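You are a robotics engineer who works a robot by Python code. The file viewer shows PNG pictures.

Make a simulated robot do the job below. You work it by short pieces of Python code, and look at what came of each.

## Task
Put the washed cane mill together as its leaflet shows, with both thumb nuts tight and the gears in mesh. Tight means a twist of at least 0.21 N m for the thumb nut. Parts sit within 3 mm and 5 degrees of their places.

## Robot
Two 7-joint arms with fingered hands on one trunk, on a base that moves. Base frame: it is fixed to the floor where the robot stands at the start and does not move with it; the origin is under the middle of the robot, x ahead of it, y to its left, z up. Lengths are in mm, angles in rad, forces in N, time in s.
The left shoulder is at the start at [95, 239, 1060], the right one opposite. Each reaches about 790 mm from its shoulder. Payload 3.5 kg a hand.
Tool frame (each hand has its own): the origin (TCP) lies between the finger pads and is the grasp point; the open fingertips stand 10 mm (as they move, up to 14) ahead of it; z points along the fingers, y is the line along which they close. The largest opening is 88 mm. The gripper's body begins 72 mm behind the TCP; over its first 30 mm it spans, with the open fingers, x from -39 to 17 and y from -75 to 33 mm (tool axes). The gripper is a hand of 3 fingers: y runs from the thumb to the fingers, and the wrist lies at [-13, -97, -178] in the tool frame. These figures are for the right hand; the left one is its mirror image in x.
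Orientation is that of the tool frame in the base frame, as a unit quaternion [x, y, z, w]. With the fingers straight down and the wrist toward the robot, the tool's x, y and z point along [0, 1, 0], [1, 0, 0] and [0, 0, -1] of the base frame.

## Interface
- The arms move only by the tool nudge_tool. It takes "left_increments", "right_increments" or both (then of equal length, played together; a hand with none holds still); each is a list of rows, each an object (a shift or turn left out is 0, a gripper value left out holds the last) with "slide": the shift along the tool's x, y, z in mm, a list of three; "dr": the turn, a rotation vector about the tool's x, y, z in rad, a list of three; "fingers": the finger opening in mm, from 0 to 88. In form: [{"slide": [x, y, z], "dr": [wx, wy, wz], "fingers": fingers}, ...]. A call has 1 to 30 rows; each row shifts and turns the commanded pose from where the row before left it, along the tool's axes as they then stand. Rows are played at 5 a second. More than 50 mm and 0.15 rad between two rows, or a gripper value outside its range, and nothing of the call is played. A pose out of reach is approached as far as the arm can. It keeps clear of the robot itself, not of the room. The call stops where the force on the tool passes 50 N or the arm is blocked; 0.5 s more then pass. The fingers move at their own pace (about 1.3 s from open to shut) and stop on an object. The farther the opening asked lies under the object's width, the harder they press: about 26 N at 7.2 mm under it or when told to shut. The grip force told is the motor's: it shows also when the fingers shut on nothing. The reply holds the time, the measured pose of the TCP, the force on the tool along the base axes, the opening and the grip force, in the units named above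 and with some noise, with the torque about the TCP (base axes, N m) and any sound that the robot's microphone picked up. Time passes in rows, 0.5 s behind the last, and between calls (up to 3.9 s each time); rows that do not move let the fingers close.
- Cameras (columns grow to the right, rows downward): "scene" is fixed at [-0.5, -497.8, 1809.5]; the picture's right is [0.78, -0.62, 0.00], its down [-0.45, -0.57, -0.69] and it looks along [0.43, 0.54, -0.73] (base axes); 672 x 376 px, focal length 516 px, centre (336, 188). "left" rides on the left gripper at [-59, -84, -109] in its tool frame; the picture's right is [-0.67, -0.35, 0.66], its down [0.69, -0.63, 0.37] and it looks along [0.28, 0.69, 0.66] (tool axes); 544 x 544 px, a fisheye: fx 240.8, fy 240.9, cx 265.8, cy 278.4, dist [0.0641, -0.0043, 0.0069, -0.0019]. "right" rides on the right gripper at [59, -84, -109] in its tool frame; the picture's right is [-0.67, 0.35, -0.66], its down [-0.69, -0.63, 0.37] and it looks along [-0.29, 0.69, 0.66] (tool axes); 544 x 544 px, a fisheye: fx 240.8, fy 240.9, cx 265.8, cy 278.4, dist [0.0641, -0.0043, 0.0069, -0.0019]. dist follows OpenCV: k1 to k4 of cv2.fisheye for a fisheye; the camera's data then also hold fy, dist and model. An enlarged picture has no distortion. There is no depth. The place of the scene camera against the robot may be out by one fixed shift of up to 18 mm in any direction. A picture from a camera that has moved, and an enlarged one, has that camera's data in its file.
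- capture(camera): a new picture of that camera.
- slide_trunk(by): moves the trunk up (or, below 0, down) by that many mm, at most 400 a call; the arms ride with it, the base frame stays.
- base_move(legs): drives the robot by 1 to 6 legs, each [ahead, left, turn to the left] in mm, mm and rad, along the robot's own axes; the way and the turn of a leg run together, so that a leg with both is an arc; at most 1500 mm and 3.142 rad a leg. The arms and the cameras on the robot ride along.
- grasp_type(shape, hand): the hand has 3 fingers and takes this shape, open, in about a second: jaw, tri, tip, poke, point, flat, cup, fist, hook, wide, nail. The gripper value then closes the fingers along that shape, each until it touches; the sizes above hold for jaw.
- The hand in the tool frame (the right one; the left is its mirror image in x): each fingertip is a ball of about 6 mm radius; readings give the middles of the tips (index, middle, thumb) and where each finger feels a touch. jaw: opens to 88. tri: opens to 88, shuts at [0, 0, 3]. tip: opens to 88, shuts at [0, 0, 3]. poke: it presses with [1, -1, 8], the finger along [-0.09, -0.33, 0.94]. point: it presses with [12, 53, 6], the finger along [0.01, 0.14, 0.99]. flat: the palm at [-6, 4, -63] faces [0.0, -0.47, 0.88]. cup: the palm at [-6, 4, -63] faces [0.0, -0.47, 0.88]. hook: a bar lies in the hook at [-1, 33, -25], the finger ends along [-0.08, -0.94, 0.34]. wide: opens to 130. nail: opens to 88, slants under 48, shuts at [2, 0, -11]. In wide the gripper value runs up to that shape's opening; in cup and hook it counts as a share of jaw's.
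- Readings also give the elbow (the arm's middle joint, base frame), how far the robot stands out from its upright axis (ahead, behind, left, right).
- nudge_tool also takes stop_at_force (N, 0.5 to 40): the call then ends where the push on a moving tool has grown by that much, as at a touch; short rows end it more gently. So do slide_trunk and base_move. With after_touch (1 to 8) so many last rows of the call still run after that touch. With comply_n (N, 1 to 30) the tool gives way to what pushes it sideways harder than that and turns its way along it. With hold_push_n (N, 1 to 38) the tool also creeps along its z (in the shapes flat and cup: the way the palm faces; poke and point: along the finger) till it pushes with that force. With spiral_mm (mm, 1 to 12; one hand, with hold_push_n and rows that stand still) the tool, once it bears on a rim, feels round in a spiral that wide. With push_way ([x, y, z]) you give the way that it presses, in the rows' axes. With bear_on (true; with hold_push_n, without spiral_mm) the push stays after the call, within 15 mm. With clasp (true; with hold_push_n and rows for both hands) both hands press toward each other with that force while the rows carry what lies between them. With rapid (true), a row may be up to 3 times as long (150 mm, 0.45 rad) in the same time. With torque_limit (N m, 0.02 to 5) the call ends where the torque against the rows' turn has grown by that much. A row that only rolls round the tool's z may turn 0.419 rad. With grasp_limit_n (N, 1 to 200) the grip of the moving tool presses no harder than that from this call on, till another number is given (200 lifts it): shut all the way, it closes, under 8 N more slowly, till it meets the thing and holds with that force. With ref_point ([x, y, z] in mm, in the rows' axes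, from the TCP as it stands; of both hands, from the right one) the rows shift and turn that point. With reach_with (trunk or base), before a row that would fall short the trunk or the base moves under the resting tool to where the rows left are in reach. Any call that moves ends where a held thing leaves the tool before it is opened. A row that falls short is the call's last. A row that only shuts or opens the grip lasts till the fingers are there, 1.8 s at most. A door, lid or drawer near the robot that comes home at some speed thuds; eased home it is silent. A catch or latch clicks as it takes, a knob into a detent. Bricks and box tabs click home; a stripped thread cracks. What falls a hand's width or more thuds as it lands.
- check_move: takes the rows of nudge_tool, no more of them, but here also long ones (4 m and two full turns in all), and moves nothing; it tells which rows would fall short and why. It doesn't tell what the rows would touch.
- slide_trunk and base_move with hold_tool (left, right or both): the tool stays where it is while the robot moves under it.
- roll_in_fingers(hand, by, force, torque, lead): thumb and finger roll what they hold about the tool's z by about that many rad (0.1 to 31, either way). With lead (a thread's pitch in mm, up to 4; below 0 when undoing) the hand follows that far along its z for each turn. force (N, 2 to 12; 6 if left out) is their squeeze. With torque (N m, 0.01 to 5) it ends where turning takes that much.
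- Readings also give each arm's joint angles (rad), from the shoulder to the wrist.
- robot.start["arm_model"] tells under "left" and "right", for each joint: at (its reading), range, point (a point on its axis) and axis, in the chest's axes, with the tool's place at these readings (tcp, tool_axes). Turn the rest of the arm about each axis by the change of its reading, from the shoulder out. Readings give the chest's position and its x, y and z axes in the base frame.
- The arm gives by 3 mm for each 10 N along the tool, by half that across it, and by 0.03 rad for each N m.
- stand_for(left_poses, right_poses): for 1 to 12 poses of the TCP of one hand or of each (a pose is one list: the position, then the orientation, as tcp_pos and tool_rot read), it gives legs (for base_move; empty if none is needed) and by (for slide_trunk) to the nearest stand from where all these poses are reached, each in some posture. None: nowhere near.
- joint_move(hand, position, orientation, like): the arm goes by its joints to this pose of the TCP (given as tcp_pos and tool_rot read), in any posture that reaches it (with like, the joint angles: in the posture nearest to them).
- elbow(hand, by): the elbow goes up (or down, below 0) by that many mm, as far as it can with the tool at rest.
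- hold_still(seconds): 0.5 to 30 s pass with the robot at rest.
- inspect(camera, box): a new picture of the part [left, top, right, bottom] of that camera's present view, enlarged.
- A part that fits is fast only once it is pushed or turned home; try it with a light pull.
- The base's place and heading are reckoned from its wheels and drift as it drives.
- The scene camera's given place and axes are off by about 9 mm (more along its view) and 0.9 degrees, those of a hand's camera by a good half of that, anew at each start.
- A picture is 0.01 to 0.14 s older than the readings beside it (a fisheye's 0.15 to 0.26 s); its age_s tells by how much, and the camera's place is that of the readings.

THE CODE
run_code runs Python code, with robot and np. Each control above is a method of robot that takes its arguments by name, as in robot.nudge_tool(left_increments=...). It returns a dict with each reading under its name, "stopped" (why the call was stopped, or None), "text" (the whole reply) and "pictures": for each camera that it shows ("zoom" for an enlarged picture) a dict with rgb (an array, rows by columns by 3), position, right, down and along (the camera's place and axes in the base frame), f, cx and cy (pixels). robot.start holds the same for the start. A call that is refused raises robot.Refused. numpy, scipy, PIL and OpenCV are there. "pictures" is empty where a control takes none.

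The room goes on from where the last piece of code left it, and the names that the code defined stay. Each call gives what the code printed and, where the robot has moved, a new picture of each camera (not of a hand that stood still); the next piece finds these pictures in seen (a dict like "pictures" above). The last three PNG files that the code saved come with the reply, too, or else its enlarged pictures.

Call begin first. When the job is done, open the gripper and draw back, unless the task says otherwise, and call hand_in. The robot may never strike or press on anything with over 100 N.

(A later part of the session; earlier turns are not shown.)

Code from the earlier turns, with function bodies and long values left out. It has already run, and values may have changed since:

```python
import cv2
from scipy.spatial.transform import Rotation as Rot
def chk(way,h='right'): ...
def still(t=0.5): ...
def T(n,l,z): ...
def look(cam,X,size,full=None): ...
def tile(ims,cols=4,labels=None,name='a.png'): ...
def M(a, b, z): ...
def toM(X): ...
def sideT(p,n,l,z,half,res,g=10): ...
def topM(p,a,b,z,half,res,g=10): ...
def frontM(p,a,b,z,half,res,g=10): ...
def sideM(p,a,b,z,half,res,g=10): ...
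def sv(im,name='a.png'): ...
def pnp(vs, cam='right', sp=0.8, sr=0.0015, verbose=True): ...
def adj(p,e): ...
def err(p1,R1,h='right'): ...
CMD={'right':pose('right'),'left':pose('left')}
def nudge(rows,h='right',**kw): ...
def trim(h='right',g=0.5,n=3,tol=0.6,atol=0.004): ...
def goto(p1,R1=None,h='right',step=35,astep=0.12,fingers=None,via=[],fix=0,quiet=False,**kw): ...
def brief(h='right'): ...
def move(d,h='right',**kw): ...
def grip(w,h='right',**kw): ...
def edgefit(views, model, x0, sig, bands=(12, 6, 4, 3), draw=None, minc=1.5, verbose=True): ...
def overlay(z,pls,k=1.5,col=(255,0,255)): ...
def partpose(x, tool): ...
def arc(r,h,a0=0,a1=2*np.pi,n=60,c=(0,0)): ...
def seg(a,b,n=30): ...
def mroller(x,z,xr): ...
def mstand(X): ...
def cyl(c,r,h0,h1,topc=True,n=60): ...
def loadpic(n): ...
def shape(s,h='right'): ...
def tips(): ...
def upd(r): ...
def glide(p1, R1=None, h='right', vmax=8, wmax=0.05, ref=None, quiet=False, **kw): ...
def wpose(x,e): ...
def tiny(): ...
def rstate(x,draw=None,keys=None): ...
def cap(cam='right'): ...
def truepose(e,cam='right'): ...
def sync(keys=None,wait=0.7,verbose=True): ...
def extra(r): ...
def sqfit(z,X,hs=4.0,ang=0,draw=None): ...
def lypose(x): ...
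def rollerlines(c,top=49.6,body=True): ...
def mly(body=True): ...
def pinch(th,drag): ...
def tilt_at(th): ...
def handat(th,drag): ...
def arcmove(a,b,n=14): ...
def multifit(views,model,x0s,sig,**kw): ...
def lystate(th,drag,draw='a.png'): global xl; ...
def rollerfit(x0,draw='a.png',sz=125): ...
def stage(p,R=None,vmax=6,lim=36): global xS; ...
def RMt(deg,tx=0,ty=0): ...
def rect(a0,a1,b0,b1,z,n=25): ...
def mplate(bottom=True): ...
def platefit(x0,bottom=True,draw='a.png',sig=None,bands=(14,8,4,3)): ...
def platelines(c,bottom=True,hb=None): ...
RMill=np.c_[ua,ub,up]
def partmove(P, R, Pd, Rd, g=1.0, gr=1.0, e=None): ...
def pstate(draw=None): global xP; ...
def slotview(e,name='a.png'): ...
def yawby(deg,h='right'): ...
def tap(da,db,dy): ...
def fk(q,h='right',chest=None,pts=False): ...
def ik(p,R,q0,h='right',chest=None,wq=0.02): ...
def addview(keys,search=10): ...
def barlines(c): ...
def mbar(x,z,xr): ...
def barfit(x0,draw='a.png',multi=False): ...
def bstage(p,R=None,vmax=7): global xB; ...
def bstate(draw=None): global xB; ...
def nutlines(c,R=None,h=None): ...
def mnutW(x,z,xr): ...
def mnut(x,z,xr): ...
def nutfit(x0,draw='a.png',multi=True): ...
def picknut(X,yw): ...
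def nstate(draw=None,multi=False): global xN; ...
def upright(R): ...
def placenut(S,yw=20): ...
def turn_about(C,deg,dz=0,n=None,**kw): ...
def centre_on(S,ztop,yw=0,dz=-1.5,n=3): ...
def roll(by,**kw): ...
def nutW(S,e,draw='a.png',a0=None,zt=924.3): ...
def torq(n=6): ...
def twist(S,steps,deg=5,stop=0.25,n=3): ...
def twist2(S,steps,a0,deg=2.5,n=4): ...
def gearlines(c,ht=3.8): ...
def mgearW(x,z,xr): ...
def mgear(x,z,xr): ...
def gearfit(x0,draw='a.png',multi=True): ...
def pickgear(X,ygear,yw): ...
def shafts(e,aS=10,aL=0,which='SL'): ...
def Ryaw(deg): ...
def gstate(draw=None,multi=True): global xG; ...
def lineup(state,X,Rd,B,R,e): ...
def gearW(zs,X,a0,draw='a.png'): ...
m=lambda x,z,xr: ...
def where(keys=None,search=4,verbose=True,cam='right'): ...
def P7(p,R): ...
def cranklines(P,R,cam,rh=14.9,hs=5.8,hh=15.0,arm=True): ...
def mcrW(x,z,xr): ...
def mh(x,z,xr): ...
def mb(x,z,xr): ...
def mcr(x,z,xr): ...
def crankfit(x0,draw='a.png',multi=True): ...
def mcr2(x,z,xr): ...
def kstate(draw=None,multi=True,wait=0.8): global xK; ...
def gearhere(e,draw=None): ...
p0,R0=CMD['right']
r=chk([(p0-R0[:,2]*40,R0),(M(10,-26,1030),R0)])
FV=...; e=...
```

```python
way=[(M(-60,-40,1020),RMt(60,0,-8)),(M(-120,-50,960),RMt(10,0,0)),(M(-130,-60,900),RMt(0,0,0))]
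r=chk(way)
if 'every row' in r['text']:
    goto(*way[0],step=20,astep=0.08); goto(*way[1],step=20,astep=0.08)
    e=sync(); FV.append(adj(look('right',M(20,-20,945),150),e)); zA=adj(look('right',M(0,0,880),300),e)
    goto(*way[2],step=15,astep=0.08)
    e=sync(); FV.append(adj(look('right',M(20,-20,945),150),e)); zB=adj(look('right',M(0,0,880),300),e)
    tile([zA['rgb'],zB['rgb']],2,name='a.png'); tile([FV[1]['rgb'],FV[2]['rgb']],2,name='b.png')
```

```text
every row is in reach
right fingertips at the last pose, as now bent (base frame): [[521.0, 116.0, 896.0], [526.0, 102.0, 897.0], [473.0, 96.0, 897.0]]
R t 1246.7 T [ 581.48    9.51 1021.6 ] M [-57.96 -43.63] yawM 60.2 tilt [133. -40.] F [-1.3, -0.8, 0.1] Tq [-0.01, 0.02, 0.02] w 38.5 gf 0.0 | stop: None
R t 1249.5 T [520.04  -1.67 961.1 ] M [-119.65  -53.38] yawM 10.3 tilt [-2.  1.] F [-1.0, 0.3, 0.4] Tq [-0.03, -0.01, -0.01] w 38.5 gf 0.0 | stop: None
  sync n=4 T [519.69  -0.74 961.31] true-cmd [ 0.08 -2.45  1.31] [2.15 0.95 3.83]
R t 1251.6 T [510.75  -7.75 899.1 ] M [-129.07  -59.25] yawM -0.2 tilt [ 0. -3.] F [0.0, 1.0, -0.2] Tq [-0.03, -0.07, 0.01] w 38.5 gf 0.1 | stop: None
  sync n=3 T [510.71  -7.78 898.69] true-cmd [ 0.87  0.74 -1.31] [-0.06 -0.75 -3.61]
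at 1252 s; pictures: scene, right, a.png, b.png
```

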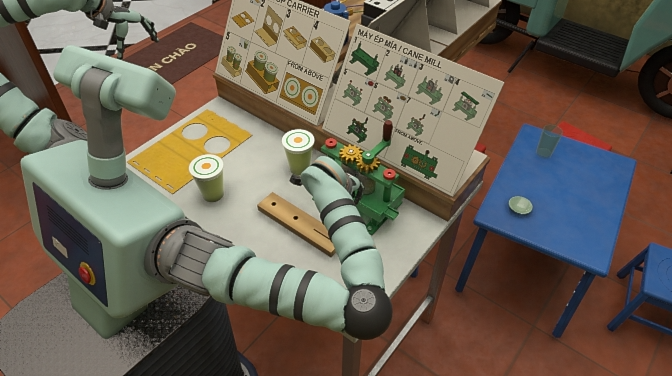

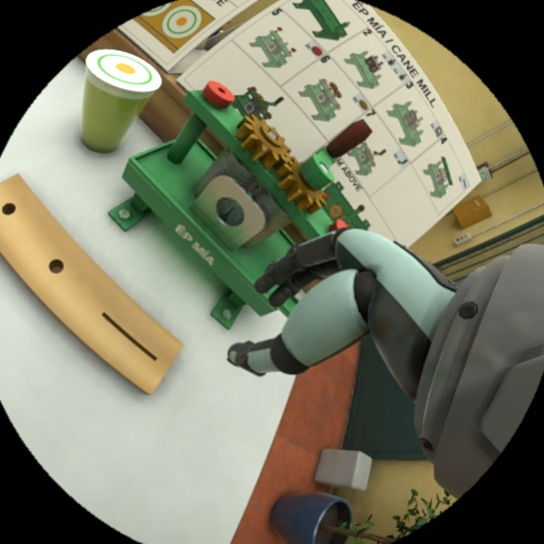

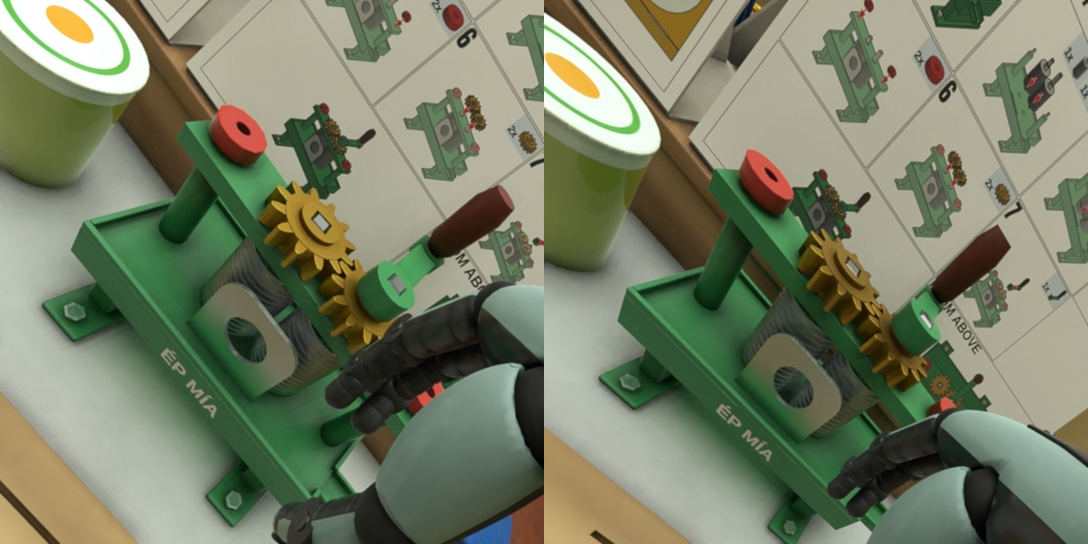

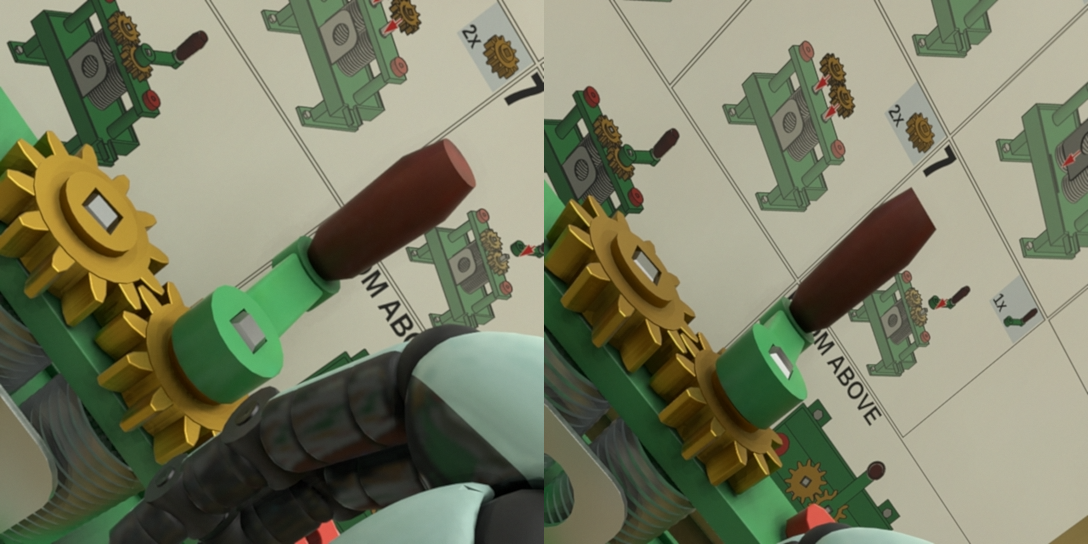

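```python
def mfin(x,z,xr):
    P=M(*x[:3]); R=RMill@Rot.from_rotvec(np.radians(x[3:6])).as_matrix()
    L=cranklines(P,R,z['position'],14.89,5.75)+[arc(8.92,51.74,c=(80.2,0),n=40)]
    return [P+p@R.T for p in L]
xf=multifit(FV,mfin,[[0,-26,948.3,a,b,0] for a in(-1,0,1) for b in(1.5,2.5,3.5)],[1,1,1,2,2,2],bands=(8,4,3),minc=1.0)
tile([overlay(z,mfin(xf,z,xf),1.0) for z in FV],3,name='a.png')
sv(frontM(zB,-10,0,885,(135,85),0.28,20),'b.png')
way=[(M(-160,-90,1000),RMt(0,0,0)),(T(420,-120,1050),RMt(0,0,0))]
r=chk(way)
if 'every row' in r['text']:
    goto(*way[1],via=way[:1],step=25); grip(88,grasp_limit_n=200)
still(2); s1=robot.capture(camera='scene')['pictures']['scene']['rgb']; s0=robot.start['pictures']['scene']['rgb']
f=lambda s: cv2.resize(s[60:345,100:510],None,fx=1.8,fy=1.8,interpolation=cv2.INTER_CUBIC)
tile([f(s0),f(s1)],2,name='c.png')
```

```text
fit [  0.11 -25.58 948.13  -0.59   2.12   0.2 ] sd [0.04 0.03 0.04 0.18 0.04 0.14] inl 452/522
every row is in reach
right fingertips at the last pose, as now bent (base frame): [[459.0, -12.0, 1047.0], [463.0, -26.0, 1048.0], [410.0, -32.0, 1048.0]]
R t 1254.7 T [ 418.66 -119.62 1050.3 ] M [-223.72 -168.96] yawM -0.1 tilt [0. 0.] F [-0.5, -1.3, 0.2] Tq [0.01, 0.01, 0.04] w 38.5 gf 0.0 | stop: None
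R t 1259.8 T [ 418.55 -120.11 1049.8 ] M [-223.84 -169.45] yawM -0.1 tilt [-1. -2.] F [0.2, -1.1, 0.4] Tq [-0.02, -0.02, -0.01] w 81.0 gf 0.1 | stop: None
at 1262 s; pictures: scene, right, a.png, b.png, c.png
```

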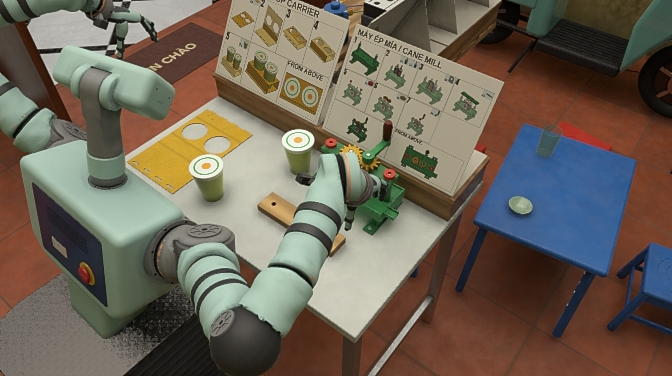

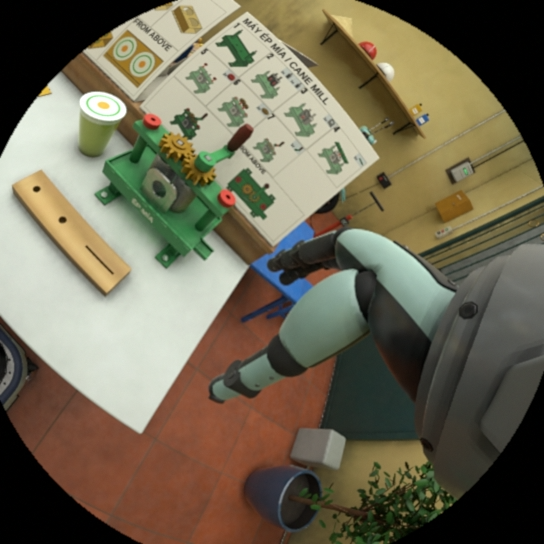

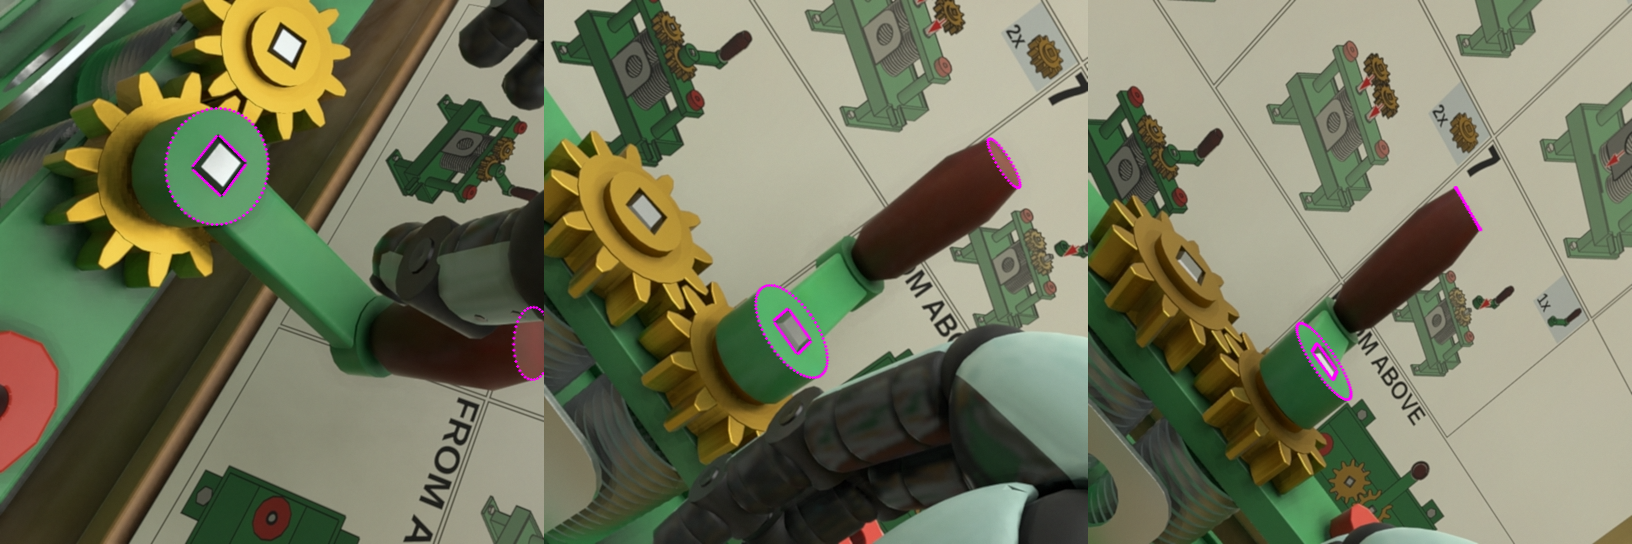

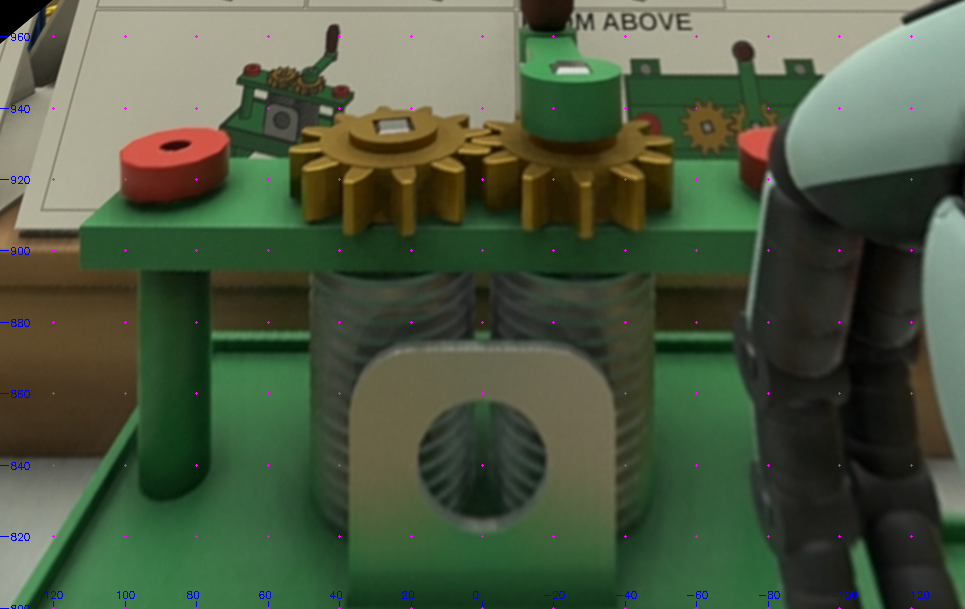

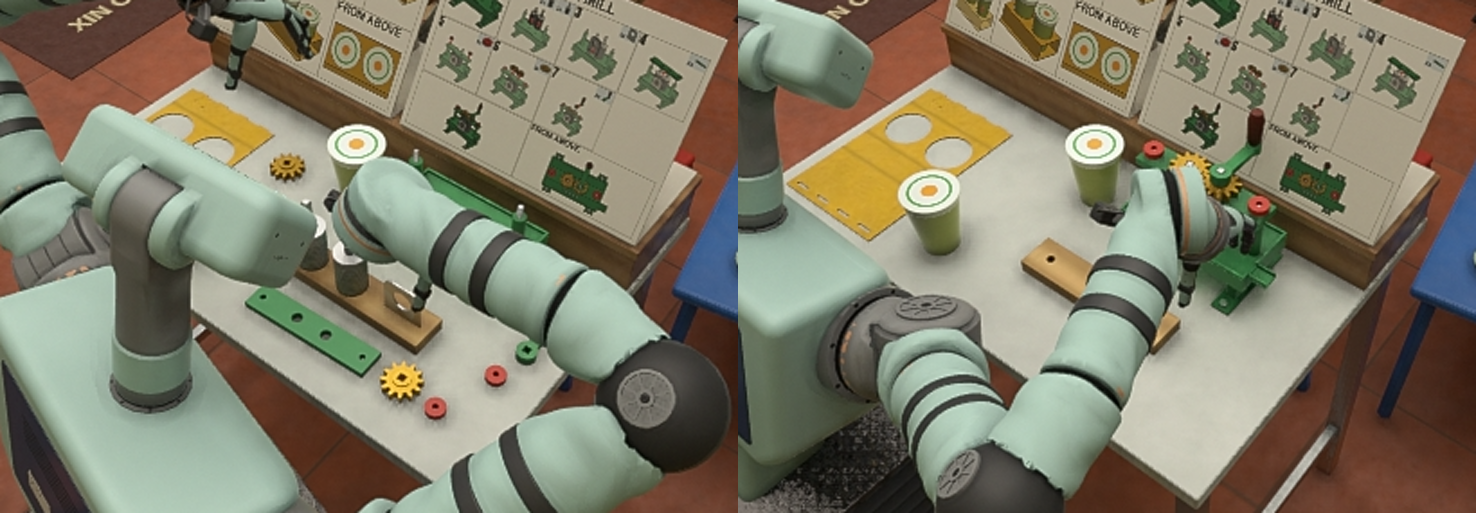

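Request:
hand_in()

```text
Handed in.
```

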